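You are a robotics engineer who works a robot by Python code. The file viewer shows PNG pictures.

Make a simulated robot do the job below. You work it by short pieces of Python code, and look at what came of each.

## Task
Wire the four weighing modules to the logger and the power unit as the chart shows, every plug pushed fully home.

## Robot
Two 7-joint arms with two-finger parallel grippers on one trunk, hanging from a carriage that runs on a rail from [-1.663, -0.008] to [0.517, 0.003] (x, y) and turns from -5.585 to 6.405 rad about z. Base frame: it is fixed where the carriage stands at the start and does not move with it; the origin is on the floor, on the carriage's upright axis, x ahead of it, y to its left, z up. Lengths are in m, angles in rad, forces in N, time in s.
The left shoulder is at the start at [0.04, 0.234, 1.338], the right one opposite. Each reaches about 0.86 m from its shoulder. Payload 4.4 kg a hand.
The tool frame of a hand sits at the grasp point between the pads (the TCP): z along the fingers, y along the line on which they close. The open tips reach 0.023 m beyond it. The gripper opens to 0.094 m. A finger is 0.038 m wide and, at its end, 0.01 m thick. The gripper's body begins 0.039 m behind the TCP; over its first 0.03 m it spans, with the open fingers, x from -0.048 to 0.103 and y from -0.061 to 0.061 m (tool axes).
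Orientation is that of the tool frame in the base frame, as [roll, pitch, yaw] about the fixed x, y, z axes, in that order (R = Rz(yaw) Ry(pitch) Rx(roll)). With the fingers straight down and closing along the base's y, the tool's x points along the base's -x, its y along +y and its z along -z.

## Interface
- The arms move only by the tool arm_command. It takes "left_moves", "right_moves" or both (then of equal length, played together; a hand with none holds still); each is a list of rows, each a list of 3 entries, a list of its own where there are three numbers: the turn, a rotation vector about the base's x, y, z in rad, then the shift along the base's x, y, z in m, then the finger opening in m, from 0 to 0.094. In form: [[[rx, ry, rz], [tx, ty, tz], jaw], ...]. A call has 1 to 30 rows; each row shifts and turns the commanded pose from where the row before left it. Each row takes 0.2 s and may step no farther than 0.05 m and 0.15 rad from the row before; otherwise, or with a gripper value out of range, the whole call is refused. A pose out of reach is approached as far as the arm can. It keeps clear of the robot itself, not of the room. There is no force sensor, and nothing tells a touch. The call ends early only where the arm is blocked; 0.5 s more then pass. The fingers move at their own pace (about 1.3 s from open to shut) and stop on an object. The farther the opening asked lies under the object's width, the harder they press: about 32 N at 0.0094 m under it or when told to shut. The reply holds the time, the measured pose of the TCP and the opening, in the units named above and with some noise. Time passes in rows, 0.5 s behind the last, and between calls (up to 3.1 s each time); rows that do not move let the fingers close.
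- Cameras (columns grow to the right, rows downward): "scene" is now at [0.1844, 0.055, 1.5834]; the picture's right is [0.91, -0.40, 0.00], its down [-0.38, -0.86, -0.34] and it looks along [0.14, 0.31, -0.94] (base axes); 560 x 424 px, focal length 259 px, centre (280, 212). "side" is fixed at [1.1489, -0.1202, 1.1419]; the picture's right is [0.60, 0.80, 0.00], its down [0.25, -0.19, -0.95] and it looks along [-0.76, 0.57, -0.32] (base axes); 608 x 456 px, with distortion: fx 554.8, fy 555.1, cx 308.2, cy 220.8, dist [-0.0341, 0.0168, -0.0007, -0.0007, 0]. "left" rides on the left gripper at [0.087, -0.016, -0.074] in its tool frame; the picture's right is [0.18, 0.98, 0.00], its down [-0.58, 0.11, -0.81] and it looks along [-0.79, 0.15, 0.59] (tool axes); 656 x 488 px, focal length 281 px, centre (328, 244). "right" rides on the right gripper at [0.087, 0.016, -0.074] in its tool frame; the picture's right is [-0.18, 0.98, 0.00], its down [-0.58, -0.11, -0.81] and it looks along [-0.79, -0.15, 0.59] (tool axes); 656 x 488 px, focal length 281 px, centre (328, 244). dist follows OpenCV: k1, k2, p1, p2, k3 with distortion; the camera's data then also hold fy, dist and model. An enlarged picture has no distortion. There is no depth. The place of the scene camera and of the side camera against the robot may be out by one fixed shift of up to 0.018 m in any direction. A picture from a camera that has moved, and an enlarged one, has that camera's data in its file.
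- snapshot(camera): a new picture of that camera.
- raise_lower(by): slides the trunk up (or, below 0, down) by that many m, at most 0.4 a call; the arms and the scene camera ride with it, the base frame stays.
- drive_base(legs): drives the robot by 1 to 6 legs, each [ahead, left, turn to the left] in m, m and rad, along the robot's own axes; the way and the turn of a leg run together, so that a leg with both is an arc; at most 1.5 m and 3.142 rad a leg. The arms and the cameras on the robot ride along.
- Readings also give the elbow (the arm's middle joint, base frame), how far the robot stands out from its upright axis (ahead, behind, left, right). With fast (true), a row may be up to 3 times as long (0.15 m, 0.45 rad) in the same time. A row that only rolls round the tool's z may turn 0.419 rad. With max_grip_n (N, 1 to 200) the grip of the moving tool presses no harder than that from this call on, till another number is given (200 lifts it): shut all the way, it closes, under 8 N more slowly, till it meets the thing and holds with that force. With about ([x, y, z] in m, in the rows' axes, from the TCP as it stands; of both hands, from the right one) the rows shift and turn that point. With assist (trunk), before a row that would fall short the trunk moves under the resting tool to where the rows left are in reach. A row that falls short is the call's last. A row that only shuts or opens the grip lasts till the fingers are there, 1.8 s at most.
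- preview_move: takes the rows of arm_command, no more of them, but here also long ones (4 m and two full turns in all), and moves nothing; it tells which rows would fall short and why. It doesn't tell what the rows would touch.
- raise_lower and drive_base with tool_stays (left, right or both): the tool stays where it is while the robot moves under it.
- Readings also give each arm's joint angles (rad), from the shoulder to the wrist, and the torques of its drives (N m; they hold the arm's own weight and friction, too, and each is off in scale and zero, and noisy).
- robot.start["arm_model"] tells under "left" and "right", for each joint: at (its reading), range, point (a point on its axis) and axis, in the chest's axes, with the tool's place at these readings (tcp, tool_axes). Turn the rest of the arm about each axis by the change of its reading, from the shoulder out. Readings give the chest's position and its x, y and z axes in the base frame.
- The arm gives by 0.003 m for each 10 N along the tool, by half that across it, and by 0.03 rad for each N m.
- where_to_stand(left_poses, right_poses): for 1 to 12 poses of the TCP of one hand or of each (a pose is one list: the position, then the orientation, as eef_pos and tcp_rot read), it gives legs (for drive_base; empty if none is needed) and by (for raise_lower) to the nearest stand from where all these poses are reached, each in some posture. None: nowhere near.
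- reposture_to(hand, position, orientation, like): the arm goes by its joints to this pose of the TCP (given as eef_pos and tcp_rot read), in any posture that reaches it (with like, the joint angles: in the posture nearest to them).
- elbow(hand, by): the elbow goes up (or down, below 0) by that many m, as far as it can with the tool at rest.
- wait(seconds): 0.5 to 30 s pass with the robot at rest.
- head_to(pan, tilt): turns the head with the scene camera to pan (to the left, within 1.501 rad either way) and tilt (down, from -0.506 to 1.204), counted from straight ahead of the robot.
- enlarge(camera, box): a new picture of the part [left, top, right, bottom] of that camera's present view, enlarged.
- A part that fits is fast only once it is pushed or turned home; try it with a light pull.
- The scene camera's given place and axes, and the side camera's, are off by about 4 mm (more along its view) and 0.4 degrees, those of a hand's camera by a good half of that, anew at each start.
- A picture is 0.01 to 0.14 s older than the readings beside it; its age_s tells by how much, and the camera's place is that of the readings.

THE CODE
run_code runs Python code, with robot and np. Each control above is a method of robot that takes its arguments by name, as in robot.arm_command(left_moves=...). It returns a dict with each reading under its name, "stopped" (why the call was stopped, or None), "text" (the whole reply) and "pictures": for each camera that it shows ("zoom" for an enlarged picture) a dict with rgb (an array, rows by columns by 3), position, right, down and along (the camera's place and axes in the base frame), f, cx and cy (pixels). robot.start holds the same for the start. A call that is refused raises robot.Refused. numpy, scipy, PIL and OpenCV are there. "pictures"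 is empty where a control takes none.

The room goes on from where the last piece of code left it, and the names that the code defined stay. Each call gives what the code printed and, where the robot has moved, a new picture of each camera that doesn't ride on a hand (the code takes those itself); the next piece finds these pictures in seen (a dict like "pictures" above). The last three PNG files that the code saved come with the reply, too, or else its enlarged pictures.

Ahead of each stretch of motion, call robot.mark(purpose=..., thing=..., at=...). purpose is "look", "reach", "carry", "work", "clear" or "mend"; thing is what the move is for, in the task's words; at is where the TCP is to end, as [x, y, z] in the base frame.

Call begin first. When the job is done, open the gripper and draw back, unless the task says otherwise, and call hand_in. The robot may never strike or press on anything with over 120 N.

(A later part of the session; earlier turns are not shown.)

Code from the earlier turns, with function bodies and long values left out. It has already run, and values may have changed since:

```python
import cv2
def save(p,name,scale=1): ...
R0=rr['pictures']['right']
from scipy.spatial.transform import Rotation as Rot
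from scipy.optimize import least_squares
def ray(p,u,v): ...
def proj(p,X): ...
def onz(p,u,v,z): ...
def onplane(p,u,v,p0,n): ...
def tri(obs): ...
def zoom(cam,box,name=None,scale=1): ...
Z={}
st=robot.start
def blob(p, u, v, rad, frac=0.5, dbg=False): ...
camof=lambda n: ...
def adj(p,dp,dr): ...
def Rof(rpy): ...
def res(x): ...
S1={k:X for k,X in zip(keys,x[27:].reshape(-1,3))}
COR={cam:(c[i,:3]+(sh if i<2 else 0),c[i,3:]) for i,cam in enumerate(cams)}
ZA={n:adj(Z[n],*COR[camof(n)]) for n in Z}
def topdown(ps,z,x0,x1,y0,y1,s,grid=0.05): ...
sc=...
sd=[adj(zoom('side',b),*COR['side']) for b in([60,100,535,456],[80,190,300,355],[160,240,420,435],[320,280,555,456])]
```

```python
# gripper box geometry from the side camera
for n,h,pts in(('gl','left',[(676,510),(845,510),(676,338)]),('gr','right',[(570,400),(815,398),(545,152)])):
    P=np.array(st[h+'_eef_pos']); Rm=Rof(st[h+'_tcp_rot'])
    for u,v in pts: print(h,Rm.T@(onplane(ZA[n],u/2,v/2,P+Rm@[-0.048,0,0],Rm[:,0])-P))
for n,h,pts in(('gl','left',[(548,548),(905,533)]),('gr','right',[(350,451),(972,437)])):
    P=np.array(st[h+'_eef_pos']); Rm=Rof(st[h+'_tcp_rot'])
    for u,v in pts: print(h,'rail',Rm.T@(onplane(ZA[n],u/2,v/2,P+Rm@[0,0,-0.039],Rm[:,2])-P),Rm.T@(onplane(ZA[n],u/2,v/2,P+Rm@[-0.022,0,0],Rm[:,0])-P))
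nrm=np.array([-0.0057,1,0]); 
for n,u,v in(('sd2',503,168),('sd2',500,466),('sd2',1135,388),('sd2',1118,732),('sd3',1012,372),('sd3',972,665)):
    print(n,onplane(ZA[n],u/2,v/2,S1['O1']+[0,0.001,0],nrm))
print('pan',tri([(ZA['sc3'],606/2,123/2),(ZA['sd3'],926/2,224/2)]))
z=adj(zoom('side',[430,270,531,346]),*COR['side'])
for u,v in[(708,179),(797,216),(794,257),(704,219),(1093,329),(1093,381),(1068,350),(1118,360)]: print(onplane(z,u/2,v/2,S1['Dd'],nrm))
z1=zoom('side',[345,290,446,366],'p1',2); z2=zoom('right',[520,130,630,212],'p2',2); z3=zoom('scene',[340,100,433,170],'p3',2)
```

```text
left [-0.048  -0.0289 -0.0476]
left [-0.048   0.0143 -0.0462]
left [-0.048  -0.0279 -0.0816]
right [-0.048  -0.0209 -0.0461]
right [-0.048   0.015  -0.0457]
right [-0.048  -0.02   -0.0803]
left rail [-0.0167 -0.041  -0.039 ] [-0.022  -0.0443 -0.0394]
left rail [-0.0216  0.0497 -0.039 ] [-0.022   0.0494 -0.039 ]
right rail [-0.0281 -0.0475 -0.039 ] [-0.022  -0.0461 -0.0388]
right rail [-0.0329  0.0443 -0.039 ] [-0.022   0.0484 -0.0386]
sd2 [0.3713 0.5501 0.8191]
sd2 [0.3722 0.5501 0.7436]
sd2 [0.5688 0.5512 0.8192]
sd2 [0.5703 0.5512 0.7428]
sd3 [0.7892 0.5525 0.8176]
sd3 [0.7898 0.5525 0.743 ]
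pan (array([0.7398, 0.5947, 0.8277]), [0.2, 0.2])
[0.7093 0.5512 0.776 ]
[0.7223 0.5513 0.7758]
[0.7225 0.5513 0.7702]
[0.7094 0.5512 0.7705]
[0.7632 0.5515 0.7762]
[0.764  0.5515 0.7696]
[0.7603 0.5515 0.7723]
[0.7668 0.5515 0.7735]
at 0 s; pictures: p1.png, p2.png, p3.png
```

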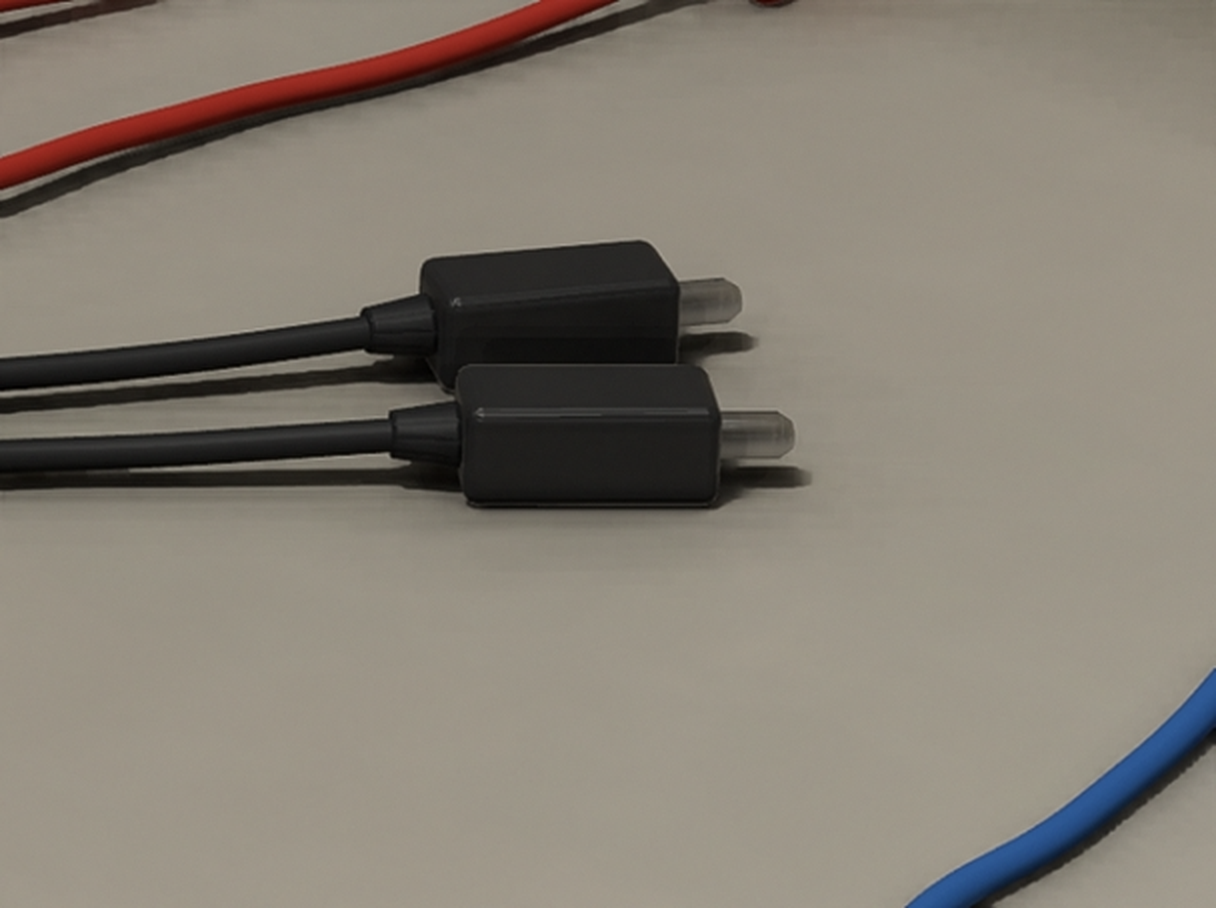

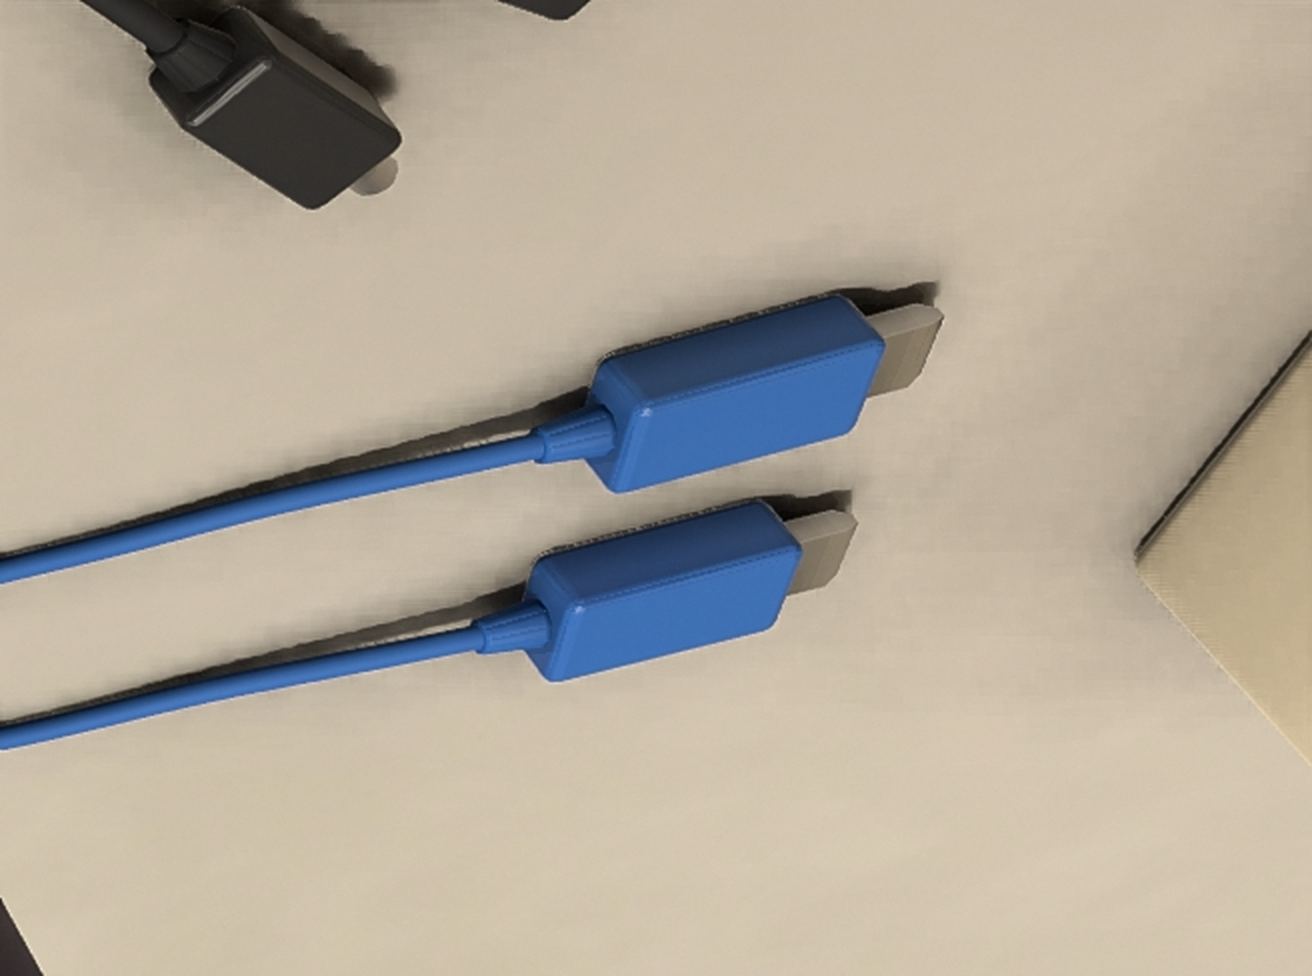

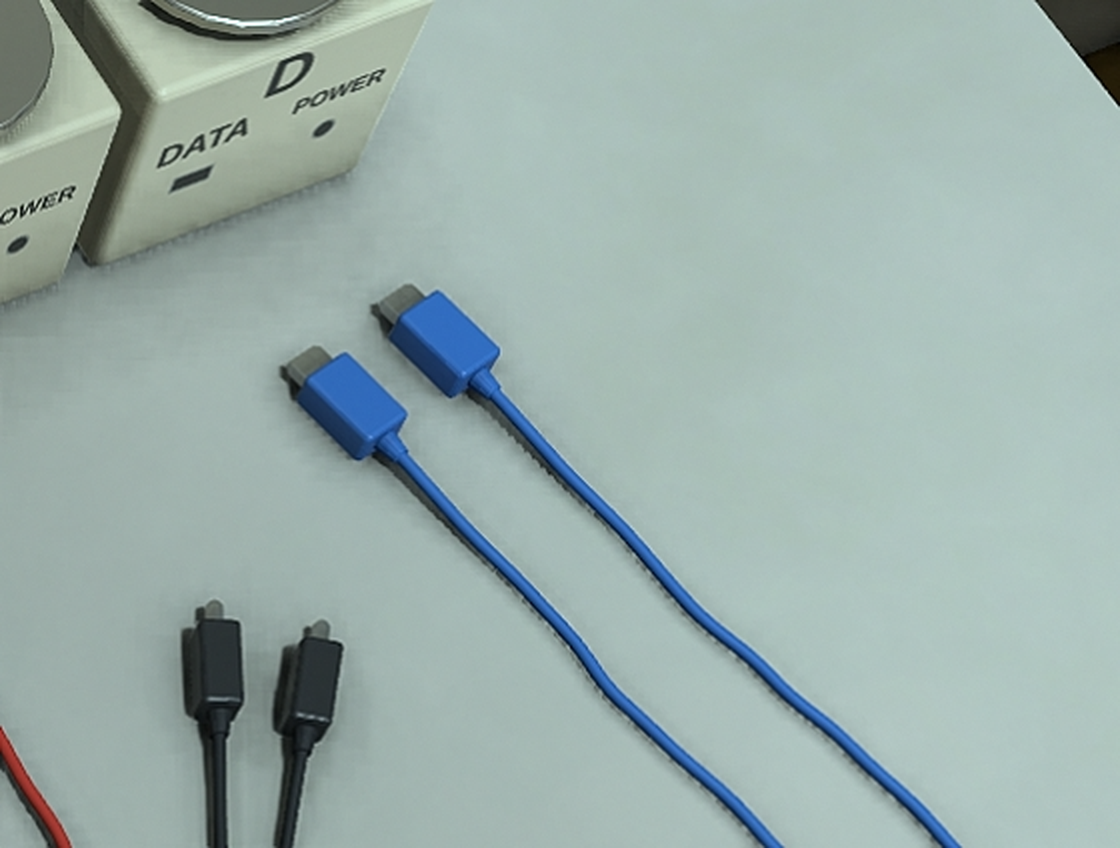

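```python
from scipy.spatial import ConvexHull
from scipy.ndimage import map_coordinates, gaussian_filter1d
# plug frame: x right (width), y forward (axis), z up; origin at body centre
DIM={'k':np.array([0.0065,0.015,0.0065]),'d':np.array([0.010,0.015,0.006])}; RAD=0.0015
_s=np.random.RandomState(0).randn(400,3); _s/=np.linalg.norm(_s,axis=1)[:,None]
def Rplug(yaw,pitch=0,roll=0): return Rot.from_euler('ZXY',[yaw,pitch,roll]).as_matrix()
def support(p,C,Rm,dim,uv,n):
    # support point of rounded box for image line through uv with outward normal n
    N=n[:,0:1]*np.array(p['right'])+n[:,1:2]*np.array(p['down'])-(((uv[:,0]-p['cx'])*n[:,0]+(uv[:,1]-p['cy'])*n[:,1])/p['f'])[:,None]*np.array(p['along'])
    N/=np.linalg.norm(N,axis=1)[:,None]; return N
def sil(p,C,Rm,dim,step=3):
    P=(np.sign(_s)*(dim-RAD)+RAD*_s)@Rm.T+C
    uv=proj(p,P); h=ConvexHull(uv); V=uv[h.vertices]; pts=[];ns=[]
    for a,b in zip(V,np.roll(V,-1,0)):
        L=np.linalg.norm(b-a)
        if L<2*step: continue
        t=(b-a)/L; n=np.array([t[1],-t[0]]); k=min(int(L/step),25)
        for s_ in (np.arange(k)+0.5)/k: pts.append(a+(b-a)*s_); ns.append(n)
    return np.array(pts),np.array(ns),V
def chan(p,col):
    im=np.asarray(p['rgb']).astype(float); r,g,b=im[...,0],im[...,1],im[...,2]; s=r+g+b+45
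    if col=='k': return -np.log(s/3)
    return {'b':(b-r),'r':(r-g),'g':(g-(r+b)/2)*1.5,'y':((r+g)/2-b)}[col]/s*3
def edges(p,C,Rm,dim,col,rng_mm):
    pts,ns,_=sil(p,C,Rm,dim); ch=chan(p,col); ppm=p['f']/((C-p['position'])@p['along'])/1000
    rng=max(2,rng_mm*ppm); t=np.arange(-rng-3,rng+3.01,0.25)
    Q=pts[:,None]+t[None,:,None]*ns[:,None]; H,W=ch.shape
    prof=map_coordinates(ch,[Q[...,1]-0.5,Q[...,0]-0.5],order=1,mode='nearest')
    if col=='k': pl=-np.exp(-prof)
    else: pl=prof
    g=-gaussian_filter1d(pl,3,axis=1,order=1); g[:,np.abs(t)>rng]=0
    i=g.argmax(1); ar=np.arange(len(i)); con=prof[ar,np.maximum(i-11,0)]-prof[ar,np.minimum(i+11,len(t)-1)]
    ok=(con>(0.35 if col=='k' else 0.2))&(np.abs(t[i])<rng-0.3)&(pts[:,0]>3)&(pts[:,0]<W-3)&(pts[:,1]>3)&(pts[:,1]<H-3)
    e=pts+t[i][:,None]*ns
    return e[ok],ns[ok],ppm
def fitbox(pics,col,C,ang,dim=None,sig=None,rngs=(4,2,1,0.7),fitdim=False):
    dim=DIM['k' if col=='k' else 'd'] if dim is None else dim
    x0=np.r_[C,ang,dim]; x=x0.copy()
    sig=np.array([0.01,0.01,1e-4,0.3,0.005,0.005] if sig is None else sig); sg=np.r_[sig,[0.002 if fitdim else 1e-6]*3]
    for rg in rngs:
        E=[]
        for p in pics:
            e,n,ppm=edges(p,x[:3],Rplug(*x[3:6]),x[6:],col,rg)
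            if len(e): E.append((p,support(p,None,None,None,e,n),e))
        def r(w):
            y=x0+w*sg; Rm=Rplug(*y[3:6]); out=[]
            for p,N,e in E:
                out.append((N@(y[:3]-p['position'])+np.abs(N@Rm)@(y[6:]-RAD)+RAD)/(0.0002*max(1,rg/1.5)))
            d=np.concatenate(out); d=np.sign(d)*np.sqrt(np.log1p(d*d))
            return np.r_[d*0.5,w]
        w=least_squares(r,(x-x0)/sg,x_scale=np.minimum(1,np.r_[[1e-3]*3,[0.03]*3,[1e-3]*3]/sg)).x; x=x0+w*sg
    return x,E
def overlay(p,x,E=None,scale=2,kind=None):
    im=cv2.resize(np.asarray(p['rgb']),None,fx=scale,fy=scale,interpolation=cv2.INTER_CUBIC)
    _,_,V=sil(p,x[:3],Rplug(*x[3:6]),x[6:9]); cv2.polylines(im,[np.round((V*scale-0.5)*16).astype(np.int32)],True,(255,0,255),1,cv2.LINE_AA,4)
    T=proj(p,x[:3]+Rplug(*x[3:6])@[0,x[7]+0.009,0])*scale-0.5; cv2.drawMarker(im,tuple(np.round(T).astype(int)),(0,255,255),0,9,1)
    for q,N,e in (E or []):
        if q is p:
            for a in e: cv2.circle(im,tuple(np.round(a*scale-0.5).astype(int)),1,(255,255,0),-1)
    return im
def cropat(im,p,X,mm,scale=2,size=400):
    c=proj(p,X)*scale; h=mm/1000*p['f']/((X-p['position'])@p['along'])*scale
    M=np.array([[size/2/h,0,size/2-c[0]*size/2/h],[0,size/2/h,size/2-c[1]*size/2/h]])
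    return cv2.warpAffine(im,M,(size,size),flags=cv2.INTER_CUBIC)
pb=[z,adj(z2,*COR['right']),adj(z3,*COR['scene']),ZA['l2']]
xb,E=fitbox(pb,'b',np.array([0.7365,0.472,0.7465]),[0.17,0,0],sig=[.01,.01,.003,.3,.05,.05],fitdim=True); print(xb)
row1=[cropat(overlay(p,xb,E),p,xb[:3],30) for p in pb]
pk=[adj(z1,*COR['side']),ZA['r1'],adj(z3,*COR['scene']),ZA['l2']]
xk,E=fitbox(pk,'k',np.array([0.674,0.387,0.747]),[-0.62,0,0],sig=[.01,.01,.003,.3,.05,.05],fitdim=True); print(xk)
row2=[cropat(overlay(p,xk,E),p,xk[:3],30) for p in pk]
save(np.vstack([np.hstack(row1),np.hstack(row2)]),'fit')
```

```text
[0.7364 0.4708 0.7466 0.2056 0.0003 0.0026 0.0086 0.0146 0.0062]
[ 0.6724  0.3883  0.7467 -0.6615 -0.0597 -0.0255  0.0078  0.0143  0.0069]
at 0 s; pictures: fit.png
```

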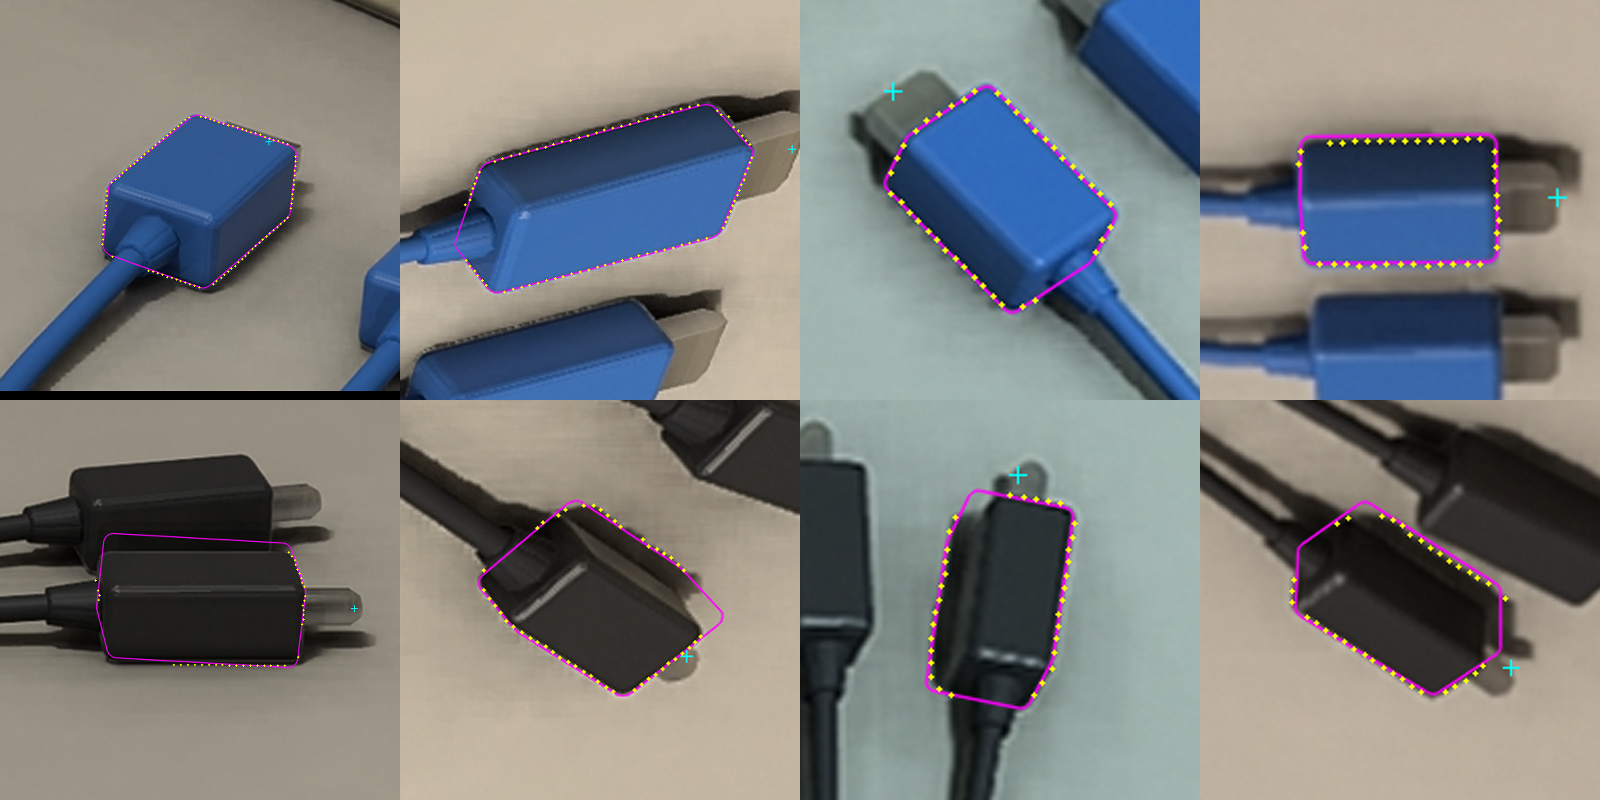

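```python
DIM={'k':np.array([0.006,0.0147,0.006]),'d':np.array([0.0086,0.0147,0.006])}
_edges0=edges
def edges(p,C,Rm,dim,col,rng_mm):
    e,n,ppm=_edges0(p,C,Rm,dim,col,rng_mm)
    if col=='k' and len(e) and not globals().get('ALLEDGE',False):
        N=support(p,None,None,None,e,n); ok=(N[:,2]>-0.3)&(N[:,0]>-0.6)|(N[:,2]>0.55); e,n=e[ok],n[ok]
    return e,n,ppm
def zoomat(cam,X,mm=40,cor=True,base=None):
    b=base or (adj(robot.snapshot(camera=cam)['pictures'][cam],*COR[cam]))
    c=proj(b,X); H,W=b['rgb'].shape[:2]; w=max(W/6+1,2*mm/1000*b['f']/((X-b['position'])@b['along'])*W/H); h=w*H/W
    l=np.clip(c[0]-w/2,0,W-w); t=np.clip(c[1]-h/2,0,H-h)
    z=zoom(cam,[l,t,l+w,t+h]); return adj(z,*COR[cam]) if cor else z
tz=lambda x: 0.7422-0.0024*x   # table height (first estimate)
G0={'K1a':(0.0075,0.477,20),'K1b':(0.046,0.491,20),'Ya':(0.102,0.387,20),'Yb':(0.138,0.403,21),'K2a':(0.217,0.526,-1),'K2b':(0.257,0.526,-1),
'Ga':(0.244,0.417,14),'Gb':(0.290,0.423,23),'K3a':(0.353,0.521,-22),'K3b':(0.389,0.506,-20),'K4a':(0.455,0.464,33),'K4b':(0.490,0.481,29),
'Ra':(0.554,0.524,-3),'Rb':(0.593,0.517,-5),'K5a':(0.652,0.407,-30),'K5b':(0.675,0.387,-38),'Ba':(0.7365,0.471,12),'Bb':(0.775,0.479,11)}
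colof=lambda k:{'K':'k','Y':'y','G':'g','R':'r','B':'b'}[k[0]]
PL={}; tiles=[]
bs={c:adj(robot.snapshot(camera=c)['pictures'][c],*COR[c]) for c in('scene','side')}
for k,(x_,y_,a) in G0.items():
    C=np.array([x_,y_-0.001,tz(x_)+0.006]); ps=[zoomat(c,C,base=bs[c]) for c in('scene','side')]
    xf,E=fitbox(ps,colof(k),C,[np.radians(a),0,0],sig=[.005,.005,.002,.1,.01,.01],rngs=(3,2,1,0.7)); PL[k]=xf
    print(k,xf[:3],np.degrees(xf[3:6]).round(1))
    tiles.append(np.hstack([cropat(overlay(p,xf,E),p,xf[:3],26,size=250) for p in ps]))
save(np.vstack([np.hstack(tiles[i:i+3]) for i in range(0,18,3)]),'fit')
```

```text
K1a [0.0109 0.4708 0.7488] [18.6 -0.1  0. ]
K1b [0.0481 0.4851 0.7488] [21.  -0.4  0.2]
Ya [0.1032 0.3826 0.7482] [17.6  0.1  0.1]
Yb [0.1402 0.398  0.7484] [21.1 -0.1  0.4]
K2a [0.2172 0.524  0.7484] [-1.9  0.  -0. ]
K2b [0.2568 0.5239 0.7485] [-2.4  0.  -0. ]
Ga [0.2436 0.4133 0.748 ] [ 7.1 -0.   0.2]
Gb [0.2893 0.4189 0.7482] [25.3  0.2 -0.2]
K3a [0.3517 0.5179 0.7481] [-22.3  -0.1  -0. ]
K3b [0.3884 0.5027 0.7478] [-18.8  -0.    0. ]
K4a [0.4549 0.4626 0.7479] [28.4  0.  -0.1]
K4b [0.4895 0.4776 0.7477] [27.3  0.  -0.1]
Ra [0.5528 0.5201 0.7472] [-1.6  0.7  0. ]
Rb [0.5914 0.5129 0.7471] [-3.2  1.1  0.3]
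K5a [0.6506 0.4042 0.7474] [-29.4   0.    0. ]
K5b [0.6735 0.3871 0.7478] [-35.6  -0.    0.1]
Ba [0.7364 0.4707 0.7467] [12.   0.3 -0.1]
Bb [0.7754 0.4794 0.7465] [14.6  0.4 -0.3]
at 0 s; pictures: fit.png
```

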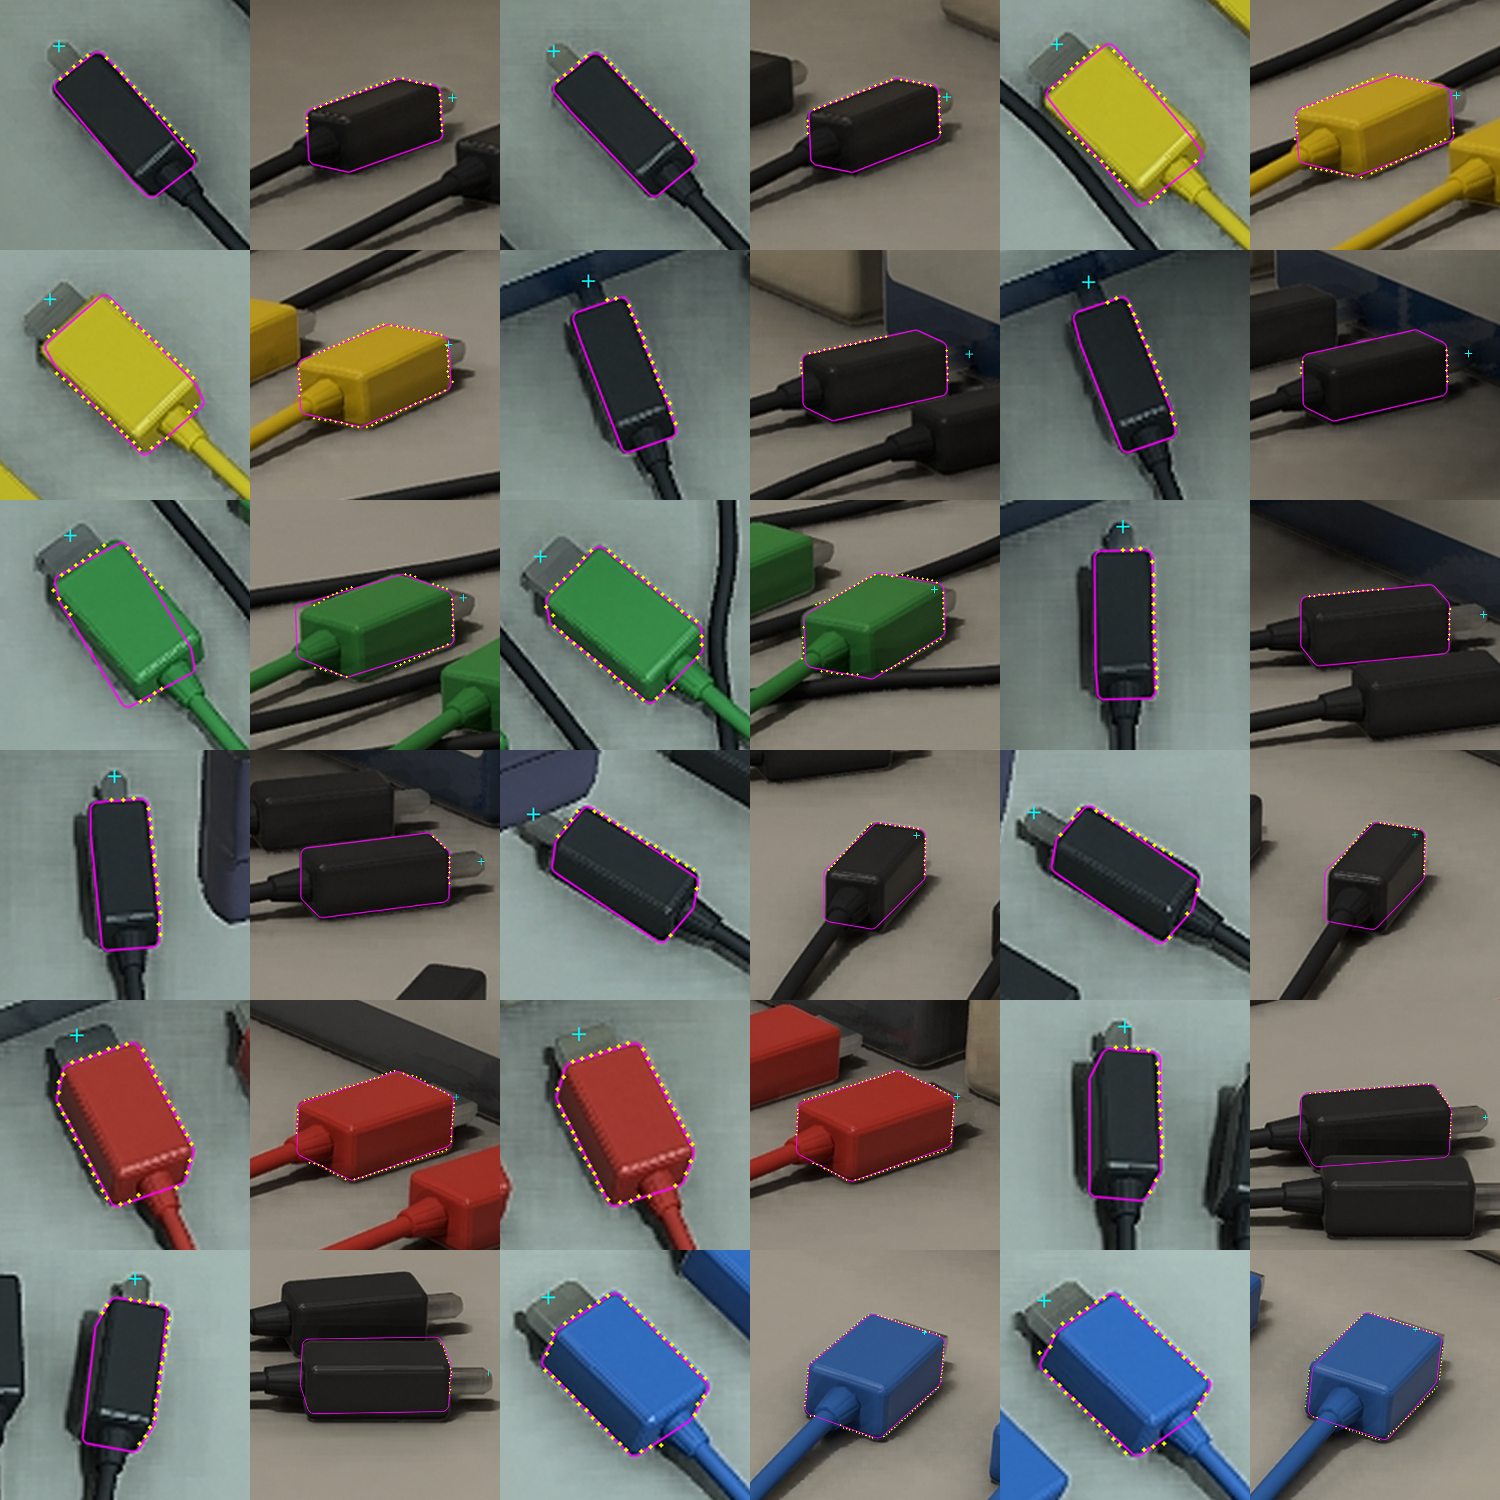

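```python
DIM={'k':np.array([0.0062,0.015,0.0062]),'d':np.array([0.009,0.015,0.0062])}
def Rtool(yaw,tilt=0):
    c,s=np.cos(tilt),np.sin(tilt)
    return Rot.from_euler('z',yaw).as_matrix()@np.array([[0,-c,-s],[-1,0,0],[0,s,-c]]).T
AM=st['arm_model']['right']
def fk(q):
    Rm=np.eye(3); t=np.zeros(3); pts=[]
    for i in range(7):
        a=np.array(AM['axis'][i]); p=np.array(AM['point'][i]); Ri=Rot.from_rotvec(a*(q[i]-AM['at'][i])).as_matrix()
        pts.append((Rm@p+t,Rm@a)); t=Rm@(p-Ri@p)+t; Rm=Rm@Ri
    return Rm@np.array(AM['tcp'])+t, Rm@np.array(AM['tool_axes']).T, pts
rg=np.array(AM['range'])
def ik(P,Rm,X,h,zc,q0):
    Rc=Rot.from_euler('z',h).as_matrix(); Pc=Rc.T@(P-[X,0,zc]); Rt=Rc.T@Rm
    def r(q):
        p,R_,_=fk(q); return np.r_[(p-Pc)*100,Rot.from_matrix(R_@Rt.T).as_rotvec()*30,(q-rg.mean(1))/(rg[:,1]-rg[:,0])*0.3]
    s=least_squares(r,np.clip(q0,rg[:,0]+.01,rg[:,1]-.01),bounds=(rg[:,0],rg[:,1])); return s.x,np.linalg.norm(s.fun[:3])/100,Rc@fk(s.x)[2][3][0]+[X,0,zc]
test=[([-0.009,0.53,0.792],0),([0.02,0.46,0.766],0.9),([0.11,0.37,0.766],0.3),([0.35,0.51,0.766],-0.4),([0.4,0.45,0.95],0),([0.67,0.38,0.766],-0.62),([0.764,0.53,0.792],0),([0.78,0.47,0.766],-0.8),([0.78,0.47,0.766],0.3)]
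for X,h,zc in[(0.2,110,1.3374),(0.2,120,1.3374),(0.18,110,1.26)]:
    print(X,h,zc)
    for P,a in test:
        q,e,el=ik(np.array(P),Rtool(a),X,np.radians(h),zc,np.array(AM['at'])); print('  ',P,q.round(2),round(e,4),el.round(2))
r=robot.where_to_stand(right_poses=[list(P)+list(Rot.from_matrix(Rtool(a)).as_euler('xyz')) for P,a in test]); print(r['text'])
```

```text
0.2 110 1.3374
   [-0.009, 0.53, 0.792] [ 0.78 -0.29 -0.47  0.37  0.15 -1.18  0.82] 0.0 [0.2  0.33 1.11]
   [0.02, 0.46, 0.766] [ 0.61 -0.03 -1.03  0.89  0.52 -1.3   0.24] 0.0 [0.29 0.32 1.04]
   [0.11, 0.37, 0.766] [ 0.42  0.27 -1.16  1.46  0.5  -1.41  1.08] 0.0 [0.42 0.3  1.01]
   [0.35, 0.51, 0.766] [ 0.37  0.7  -0.91  1.43  0.77 -1.21  1.32] 0.0 [0.57 0.31 1.06]
   [0.4, 0.45, 0.95] [ 0.46  1.16 -0.98  2.11  1.   -1.38  1.23] 0.0 [0.69 0.32 1.19]
   [0.67, 0.38, 0.766] [-0.07  1.32 -1.02  1.51  1.16 -0.51  1.29] 0.0 [0.74 0.25 1.22]
   [0.764, 0.53, 0.792] [ 0.06  0.97 -0.24  0.82  1.2  -1.06 -0.21] 0.0 [0.68 0.26 1.12]
   [0.78, 0.47, 0.766] [-0.16  0.98 -0.16  0.91  1.25 -0.97  0.59] 0.0 [0.7  0.22 1.12]
   [0.78, 0.47, 0.766] [-0.14  1.02 -0.27  0.91  1.33 -0.92 -0.49] 0.0 [0.7  0.23 1.13]
0.2 120 1.3374
   [-0.009, 0.53, 0.792] [ 0.66  0.04 -0.79  0.83  0.5  -1.34  1.06] 0.0 [0.25 0.36 1.06]
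   [0.02, 0.46, 0.766] [ 0.59  0.2  -1.08  1.11  0.63 -1.31  0.42] 0.0 [0.31 0.37 1.04]
   [0.11, 0.37, 0.766] [ 0.37  0.43 -1.13  1.58  0.53 -1.39  1.22] 0.0 [0.42 0.34 1.01]
   [0.35, 0.51, 0.766] [ 0.22  0.89 -0.87  1.55  0.83 -1.1   1.47] 0.0 [0.59 0.35 1.09]
   [0.4, 0.45, 0.95] [ 0.27  1.41 -0.96  2.21  1.   -1.15  1.38] 0.0 [0.68 0.37 1.26]
   [0.67, 0.38, 0.766] [-0.21  1.41 -1.17  1.53  1.02 -0.22  1.64] 0.0 [0.7  0.33 1.25]
   [0.764, 0.53, 0.792] [-0.35  0.97  0.14  0.88  1.26 -1.03 -0.23] 0.0 [0.67 0.27 1.13]
   [0.78, 0.47, 0.766] [-0.49  0.86  0.31  0.94  1.19 -1.    0.52] 0.0 [0.68 0.22 1.11]
   [0.78, 0.47, 0.766] [-0.52  0.93  0.18  0.94  1.31 -0.92 -0.55] 0.0 [0.69 0.23 1.13]
0.18 110 1.26
   [-0.009, 0.53, 0.792] [ 0.77  0.   -0.95  0.98  0.6  -1.5   1.09] 0.0 [0.27 0.37 1.  ]
   [0.02, 0.46, 0.766] [ 0.72  0.16 -1.21  1.27  0.73 -1.46  0.45] 0.0 [0.33 0.37 0.99]
   [0.11, 0.37, 0.766] [ 0.54  0.4  -1.24  1.74  0.64 -1.55  1.23] 0.0 [0.43 0.34 0.96]
   [0.35, 0.51, 0.766] [ 0.43  0.88 -0.95  1.68  0.88 -1.31  1.42] 0.0 [0.6  0.33 1.03]
   [0.4, 0.45, 0.95] [ 0.52  1.3  -0.89  2.24  1.17 -1.45  1.22] 0.0 [0.69 0.31 1.16]
   [0.67, 0.38, 0.766] [-0.8   0.96  0.29  1.7   1.02 -1.08  0.91] 0.0 [0.72 0.1  1.1 ]
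   [0.764, 0.53, 0.792] [-0.06  1.24 -0.38  1.05  1.48 -1.03 -0.09] 0.0 [0.71 0.26 1.13]
   [0.78, 0.47, 0.766] [-0.41  1.08  0.1   1.14  1.27 -1.09  0.66] 0.0 [0.71 0.19 1.09]
   [0.78, 0.47, 0.766] [-0.17  1.37 -0.65  1.14  1.75 -0.74 -0.41] 0.0 [0.72 0.25 1.16]
legs: [[0.1518, 0.0007, 0.0], [0.0, 0.0, 1.571]]
by: -0.4
at 0 s; pictures: scene, side
```

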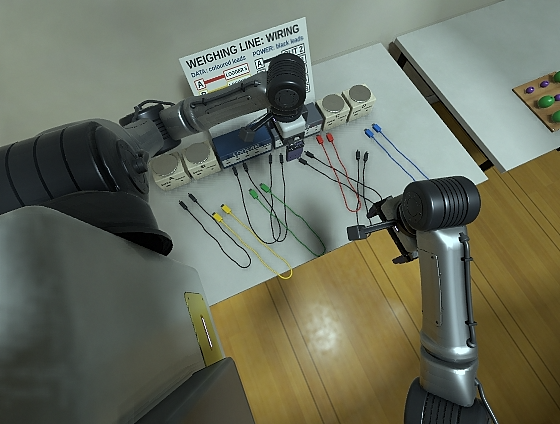

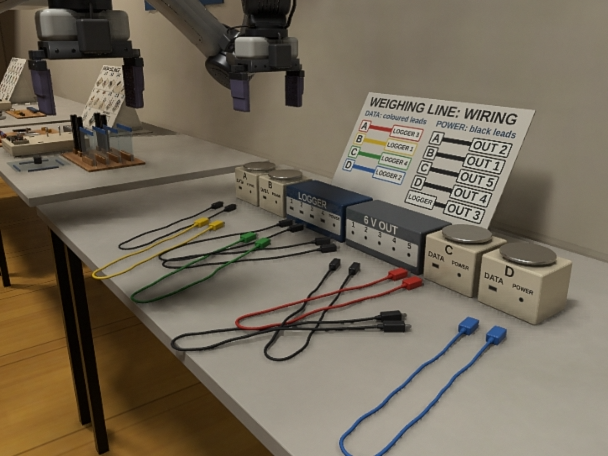

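```python
R0z=[zoom('right',[120,150,330,306]),zoom('right',[400,110,610,266])]
robot.mark(purpose='reach',thing='yellow data lead',at=[0.11,0.36,0.82])
r=robot.drive_base(legs=[[0.17,0.0008,0.0],[0,0,float(np.radians(110))]]); print(r['text'])
if not r['stopped']:
    r=robot.raise_lower(by=-0.06)
    r=robot.head_to(pan=-0.75,tilt=1.15); print(r['text'])
```

```text
clock: 6.0
left_eef_pos: [-0.3296, 0.1786, 1.0381]
left_tcp_rot: [-3.14, -0.001, -1.2]
left_gripper_width: 0.0942
left_joint angles: [-0.038, 0.805, 0.079, 2.196, 0.918, -2.004, 0.429]
left_joint torques: [8.21, 12.09, 5.49, 5.3, -0.06, -0.1, 0.11]
left_elbow: [-0.3227, -0.1267, 1.0794]
right_eef_pos: [-0.067, 0.3811, 1.0667]
right_tcp_rot: [3.142, 0.0, -1.201]
right_gripper_width: 0.0938
right_joint angles: [0.878, -0.012, -1.068, 1.646, 0.833, -2.011, 1.302]
right_joint torques: [16.49, -4.59, 6.51, 5.38, 0.13, 0.03, -0.15]
right_elbow: [0.2361, 0.39, 1.1084]
trunk travel left (down, up): [-0.475, 0.295]
robot x, y, heading: [0.1714, -0.0014, 1.942]
stands out: [0.488, 0.094, 0.588, 0.302]
chest position: [0.1707, 0.0009, 1.3381]
chest axes: [[-0.3624, 0.932, -0.0001], [-0.932, -0.3624, 0.0001], [0.0001, 0.0001, 1.0]]
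head pan, tilt: [1.154, 1.229]
clock: 9.6
left_eef_pos: [-0.3292, 0.1797, 0.9761]
left_tcp_rot: [-3.14, -0.001, -1.2]
left_gripper_width: 0.0942
left_joint angles: [-0.038, 0.805, 0.077, 2.196, 0.916, -2.004, 0.431]
left_joint torques: [7.87, 11.41, 5.67, 5.44, -0.03, -0.02, 0.1]
left_elbow: [-0.3225, -0.125, 1.0187]
right_eef_pos: [-0.0667, 0.3815, 1.0081]
right_tcp_rot: [3.142, 0.0, -1.201]
right_gripper_width: 0.0938
right_joint angles: [0.876, -0.012, -1.066, 1.648, 0.831, -2.012, 1.3]
right_joint torques: [16.37, -4.79, 6.61, 5.44, 0.12, -0.09, -0.08]
right_elbow: [0.2389, 0.3858, 1.0496]
trunk travel left (down, up): [-0.415, 0.355]
robot x, y, heading: [0.1714, -0.0014, 1.94]
stands out: [0.488, 0.094, 0.588, 0.302]
chest position: [0.1721, 0.0008, 1.2775]
chest axes: [[-0.362, 0.9322, 0.0], [-0.9322, -0.362, 0.0], [0.0, 0.0, 1.0]]
head pan, tilt: [-0.749, 1.15]
at 10 s; pictures: scene, side, 079_zoom.png, 080_zoom.png
```

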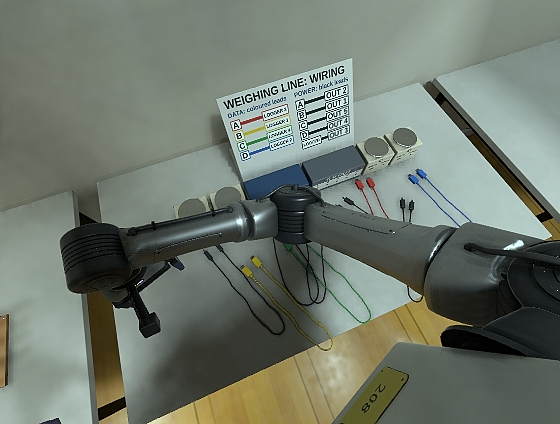

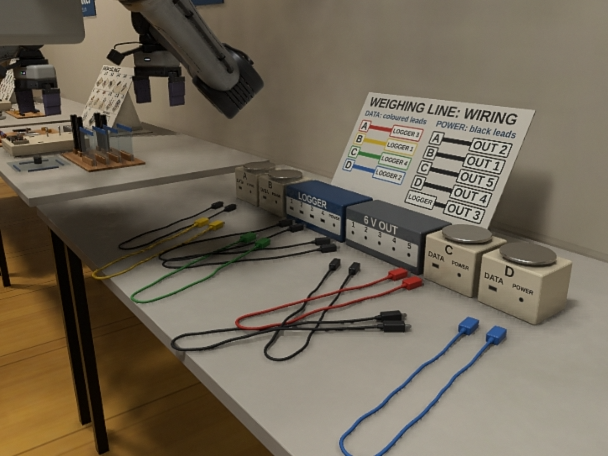

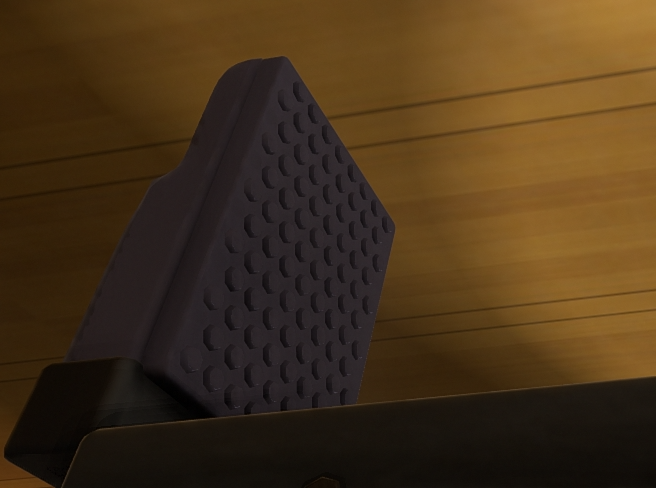

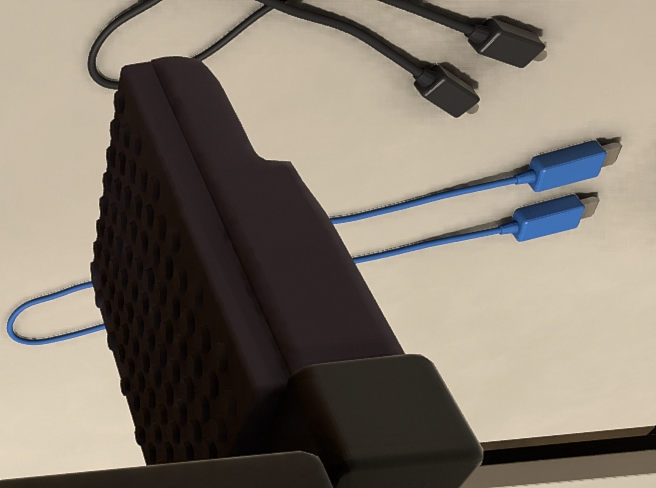

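```python
last=r
for i in range(5):
    s_=robot.snapshot(camera='right'); p=s_['pictures']['right']; print(p['position'],p['along'],p['right'],p['age_s'])
print(s_.keys())
Rm=Rof(last['right_tcp_rot']); print(Rm.T@(p['position']-last['right_eef_pos']),Rm.T@p['right'],Rm.T@p['down'],Rm.T@p['along'])
Rm=Rof(st['right_tcp_rot']); q=st['pictures']['right']; print(Rm.T@(q['position']-st['right_eef_pos']),Rm.T@q['right'],Rm.T@q['down'],Rm.T@q['along'])
q=R0; print(q['position'])
pv=robot.preview_move(right_moves=[[[0,0,-0.06],[0.17,-0.02,-0.19],0.03]]); print(pv.keys(),pv['text'])
pv=robot.preview_move(right_moves=[[[0,0,0],[0,0,0],0.03]]); print(pv['text'])
save(p,'R1',1.5)
```

```text
[-0.0494  0.2952  1.0807] [-0.1499  0.7924 -0.5913] [-0.9828 -0.1844  0.0021] 0.024
[-0.0494  0.2952  1.0807] [-0.1499  0.7924 -0.5913] [-0.9828 -0.1844  0.0021] 0.024
[-0.0494  0.2952  1.0807] [-0.1499  0.7924 -0.5913] [-0.9828 -0.1844  0.0021] 0.024
[-0.0494  0.2952  1.0807] [-0.1499  0.7924 -0.5913] [-0.9828 -0.1844  0.0021] 0.024
[-0.0494  0.2952  1.0807] [-0.1499  0.7924 -0.5913] [-0.9828 -0.1844  0.0021] 0.024
dict_keys(['stopped', 'text', 'taken', 'pictures'])
[ 0.0867  0.015  -0.0726] [-0.1833  0.983  -0.0025] [-0.581  -0.1104 -0.8065] [-0.793  -0.1464  0.5914]
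[ 0.0862  0.0179 -0.0721] [-0.1852  0.9827 -0.0002] [-0.5811 -0.1097 -0.8064] [-0.7924 -0.1492  0.5914]
[0.3549 0.1014 1.1399]
dict_keys(['stopped', 'text', 'every row is in reach', 'pictures']) every row is in reach
every row is in reach
at 10 s; pictures: scene, side, R1.png
```

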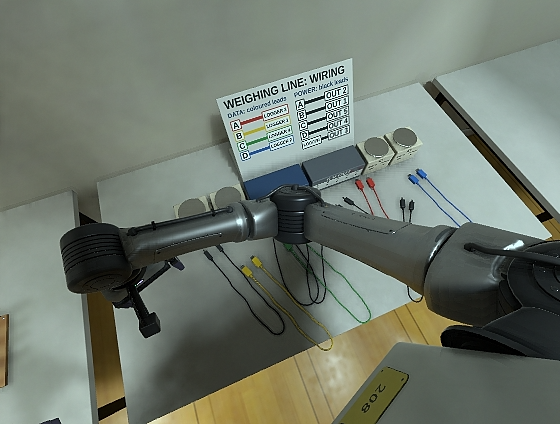

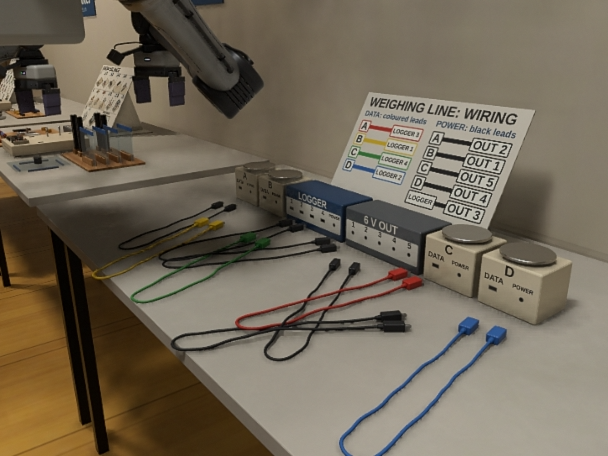

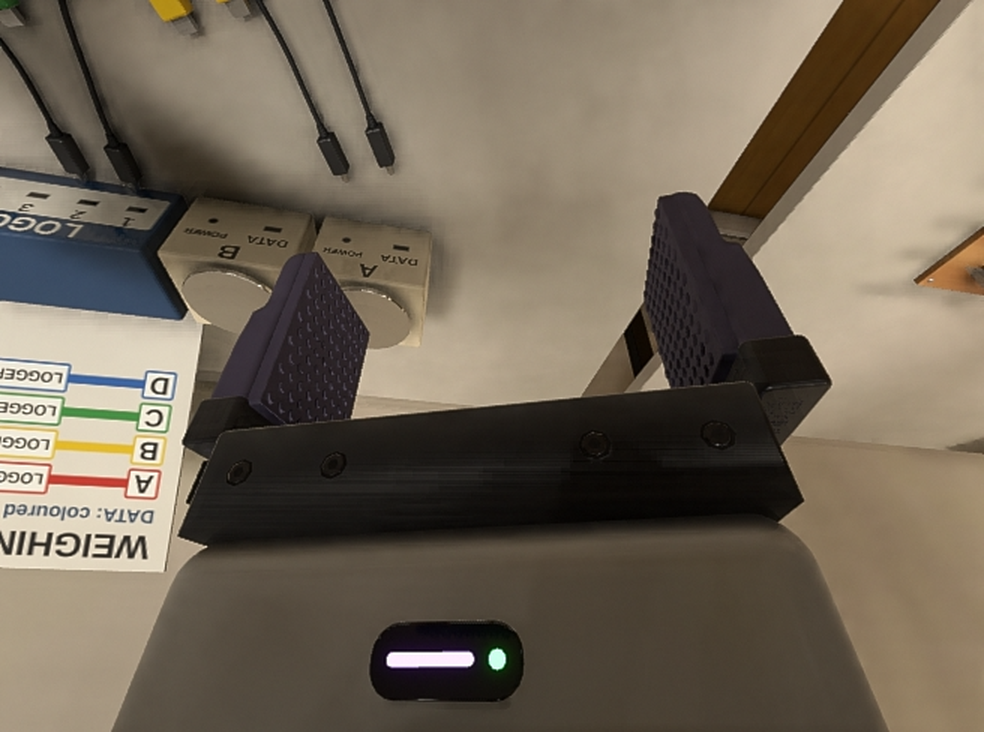

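```python
R1=p
zz=[zoom('right',b) for b in([160,150,290,247],[400,115,560,234],[110,255,290,389],[380,235,560,369])]
for i,z_ in enumerate(zz):
    im=(255*(np.asarray(z_['rgb'])/255.)**0.6).astype(np.uint8); zz[i]['g']=im
save(np.hstack([zz[0]['g'],zz[1]['g']]),'f01',1.5); save(np.hstack([zz[2]['g'],zz[3]['g']]),'f23',1.5)
Z['r_s1']=zoom('right',[0,105,130,202]); Z['r_s2']=zoom('right',[125,110,295,236])
save(np.hstack([Z['r_s1']['rgb'],Z['r_s2']['rgb']]),'rs',1.5)
```

```text
at 10 s; pictures: f01.png, f23.png, rs.png
```

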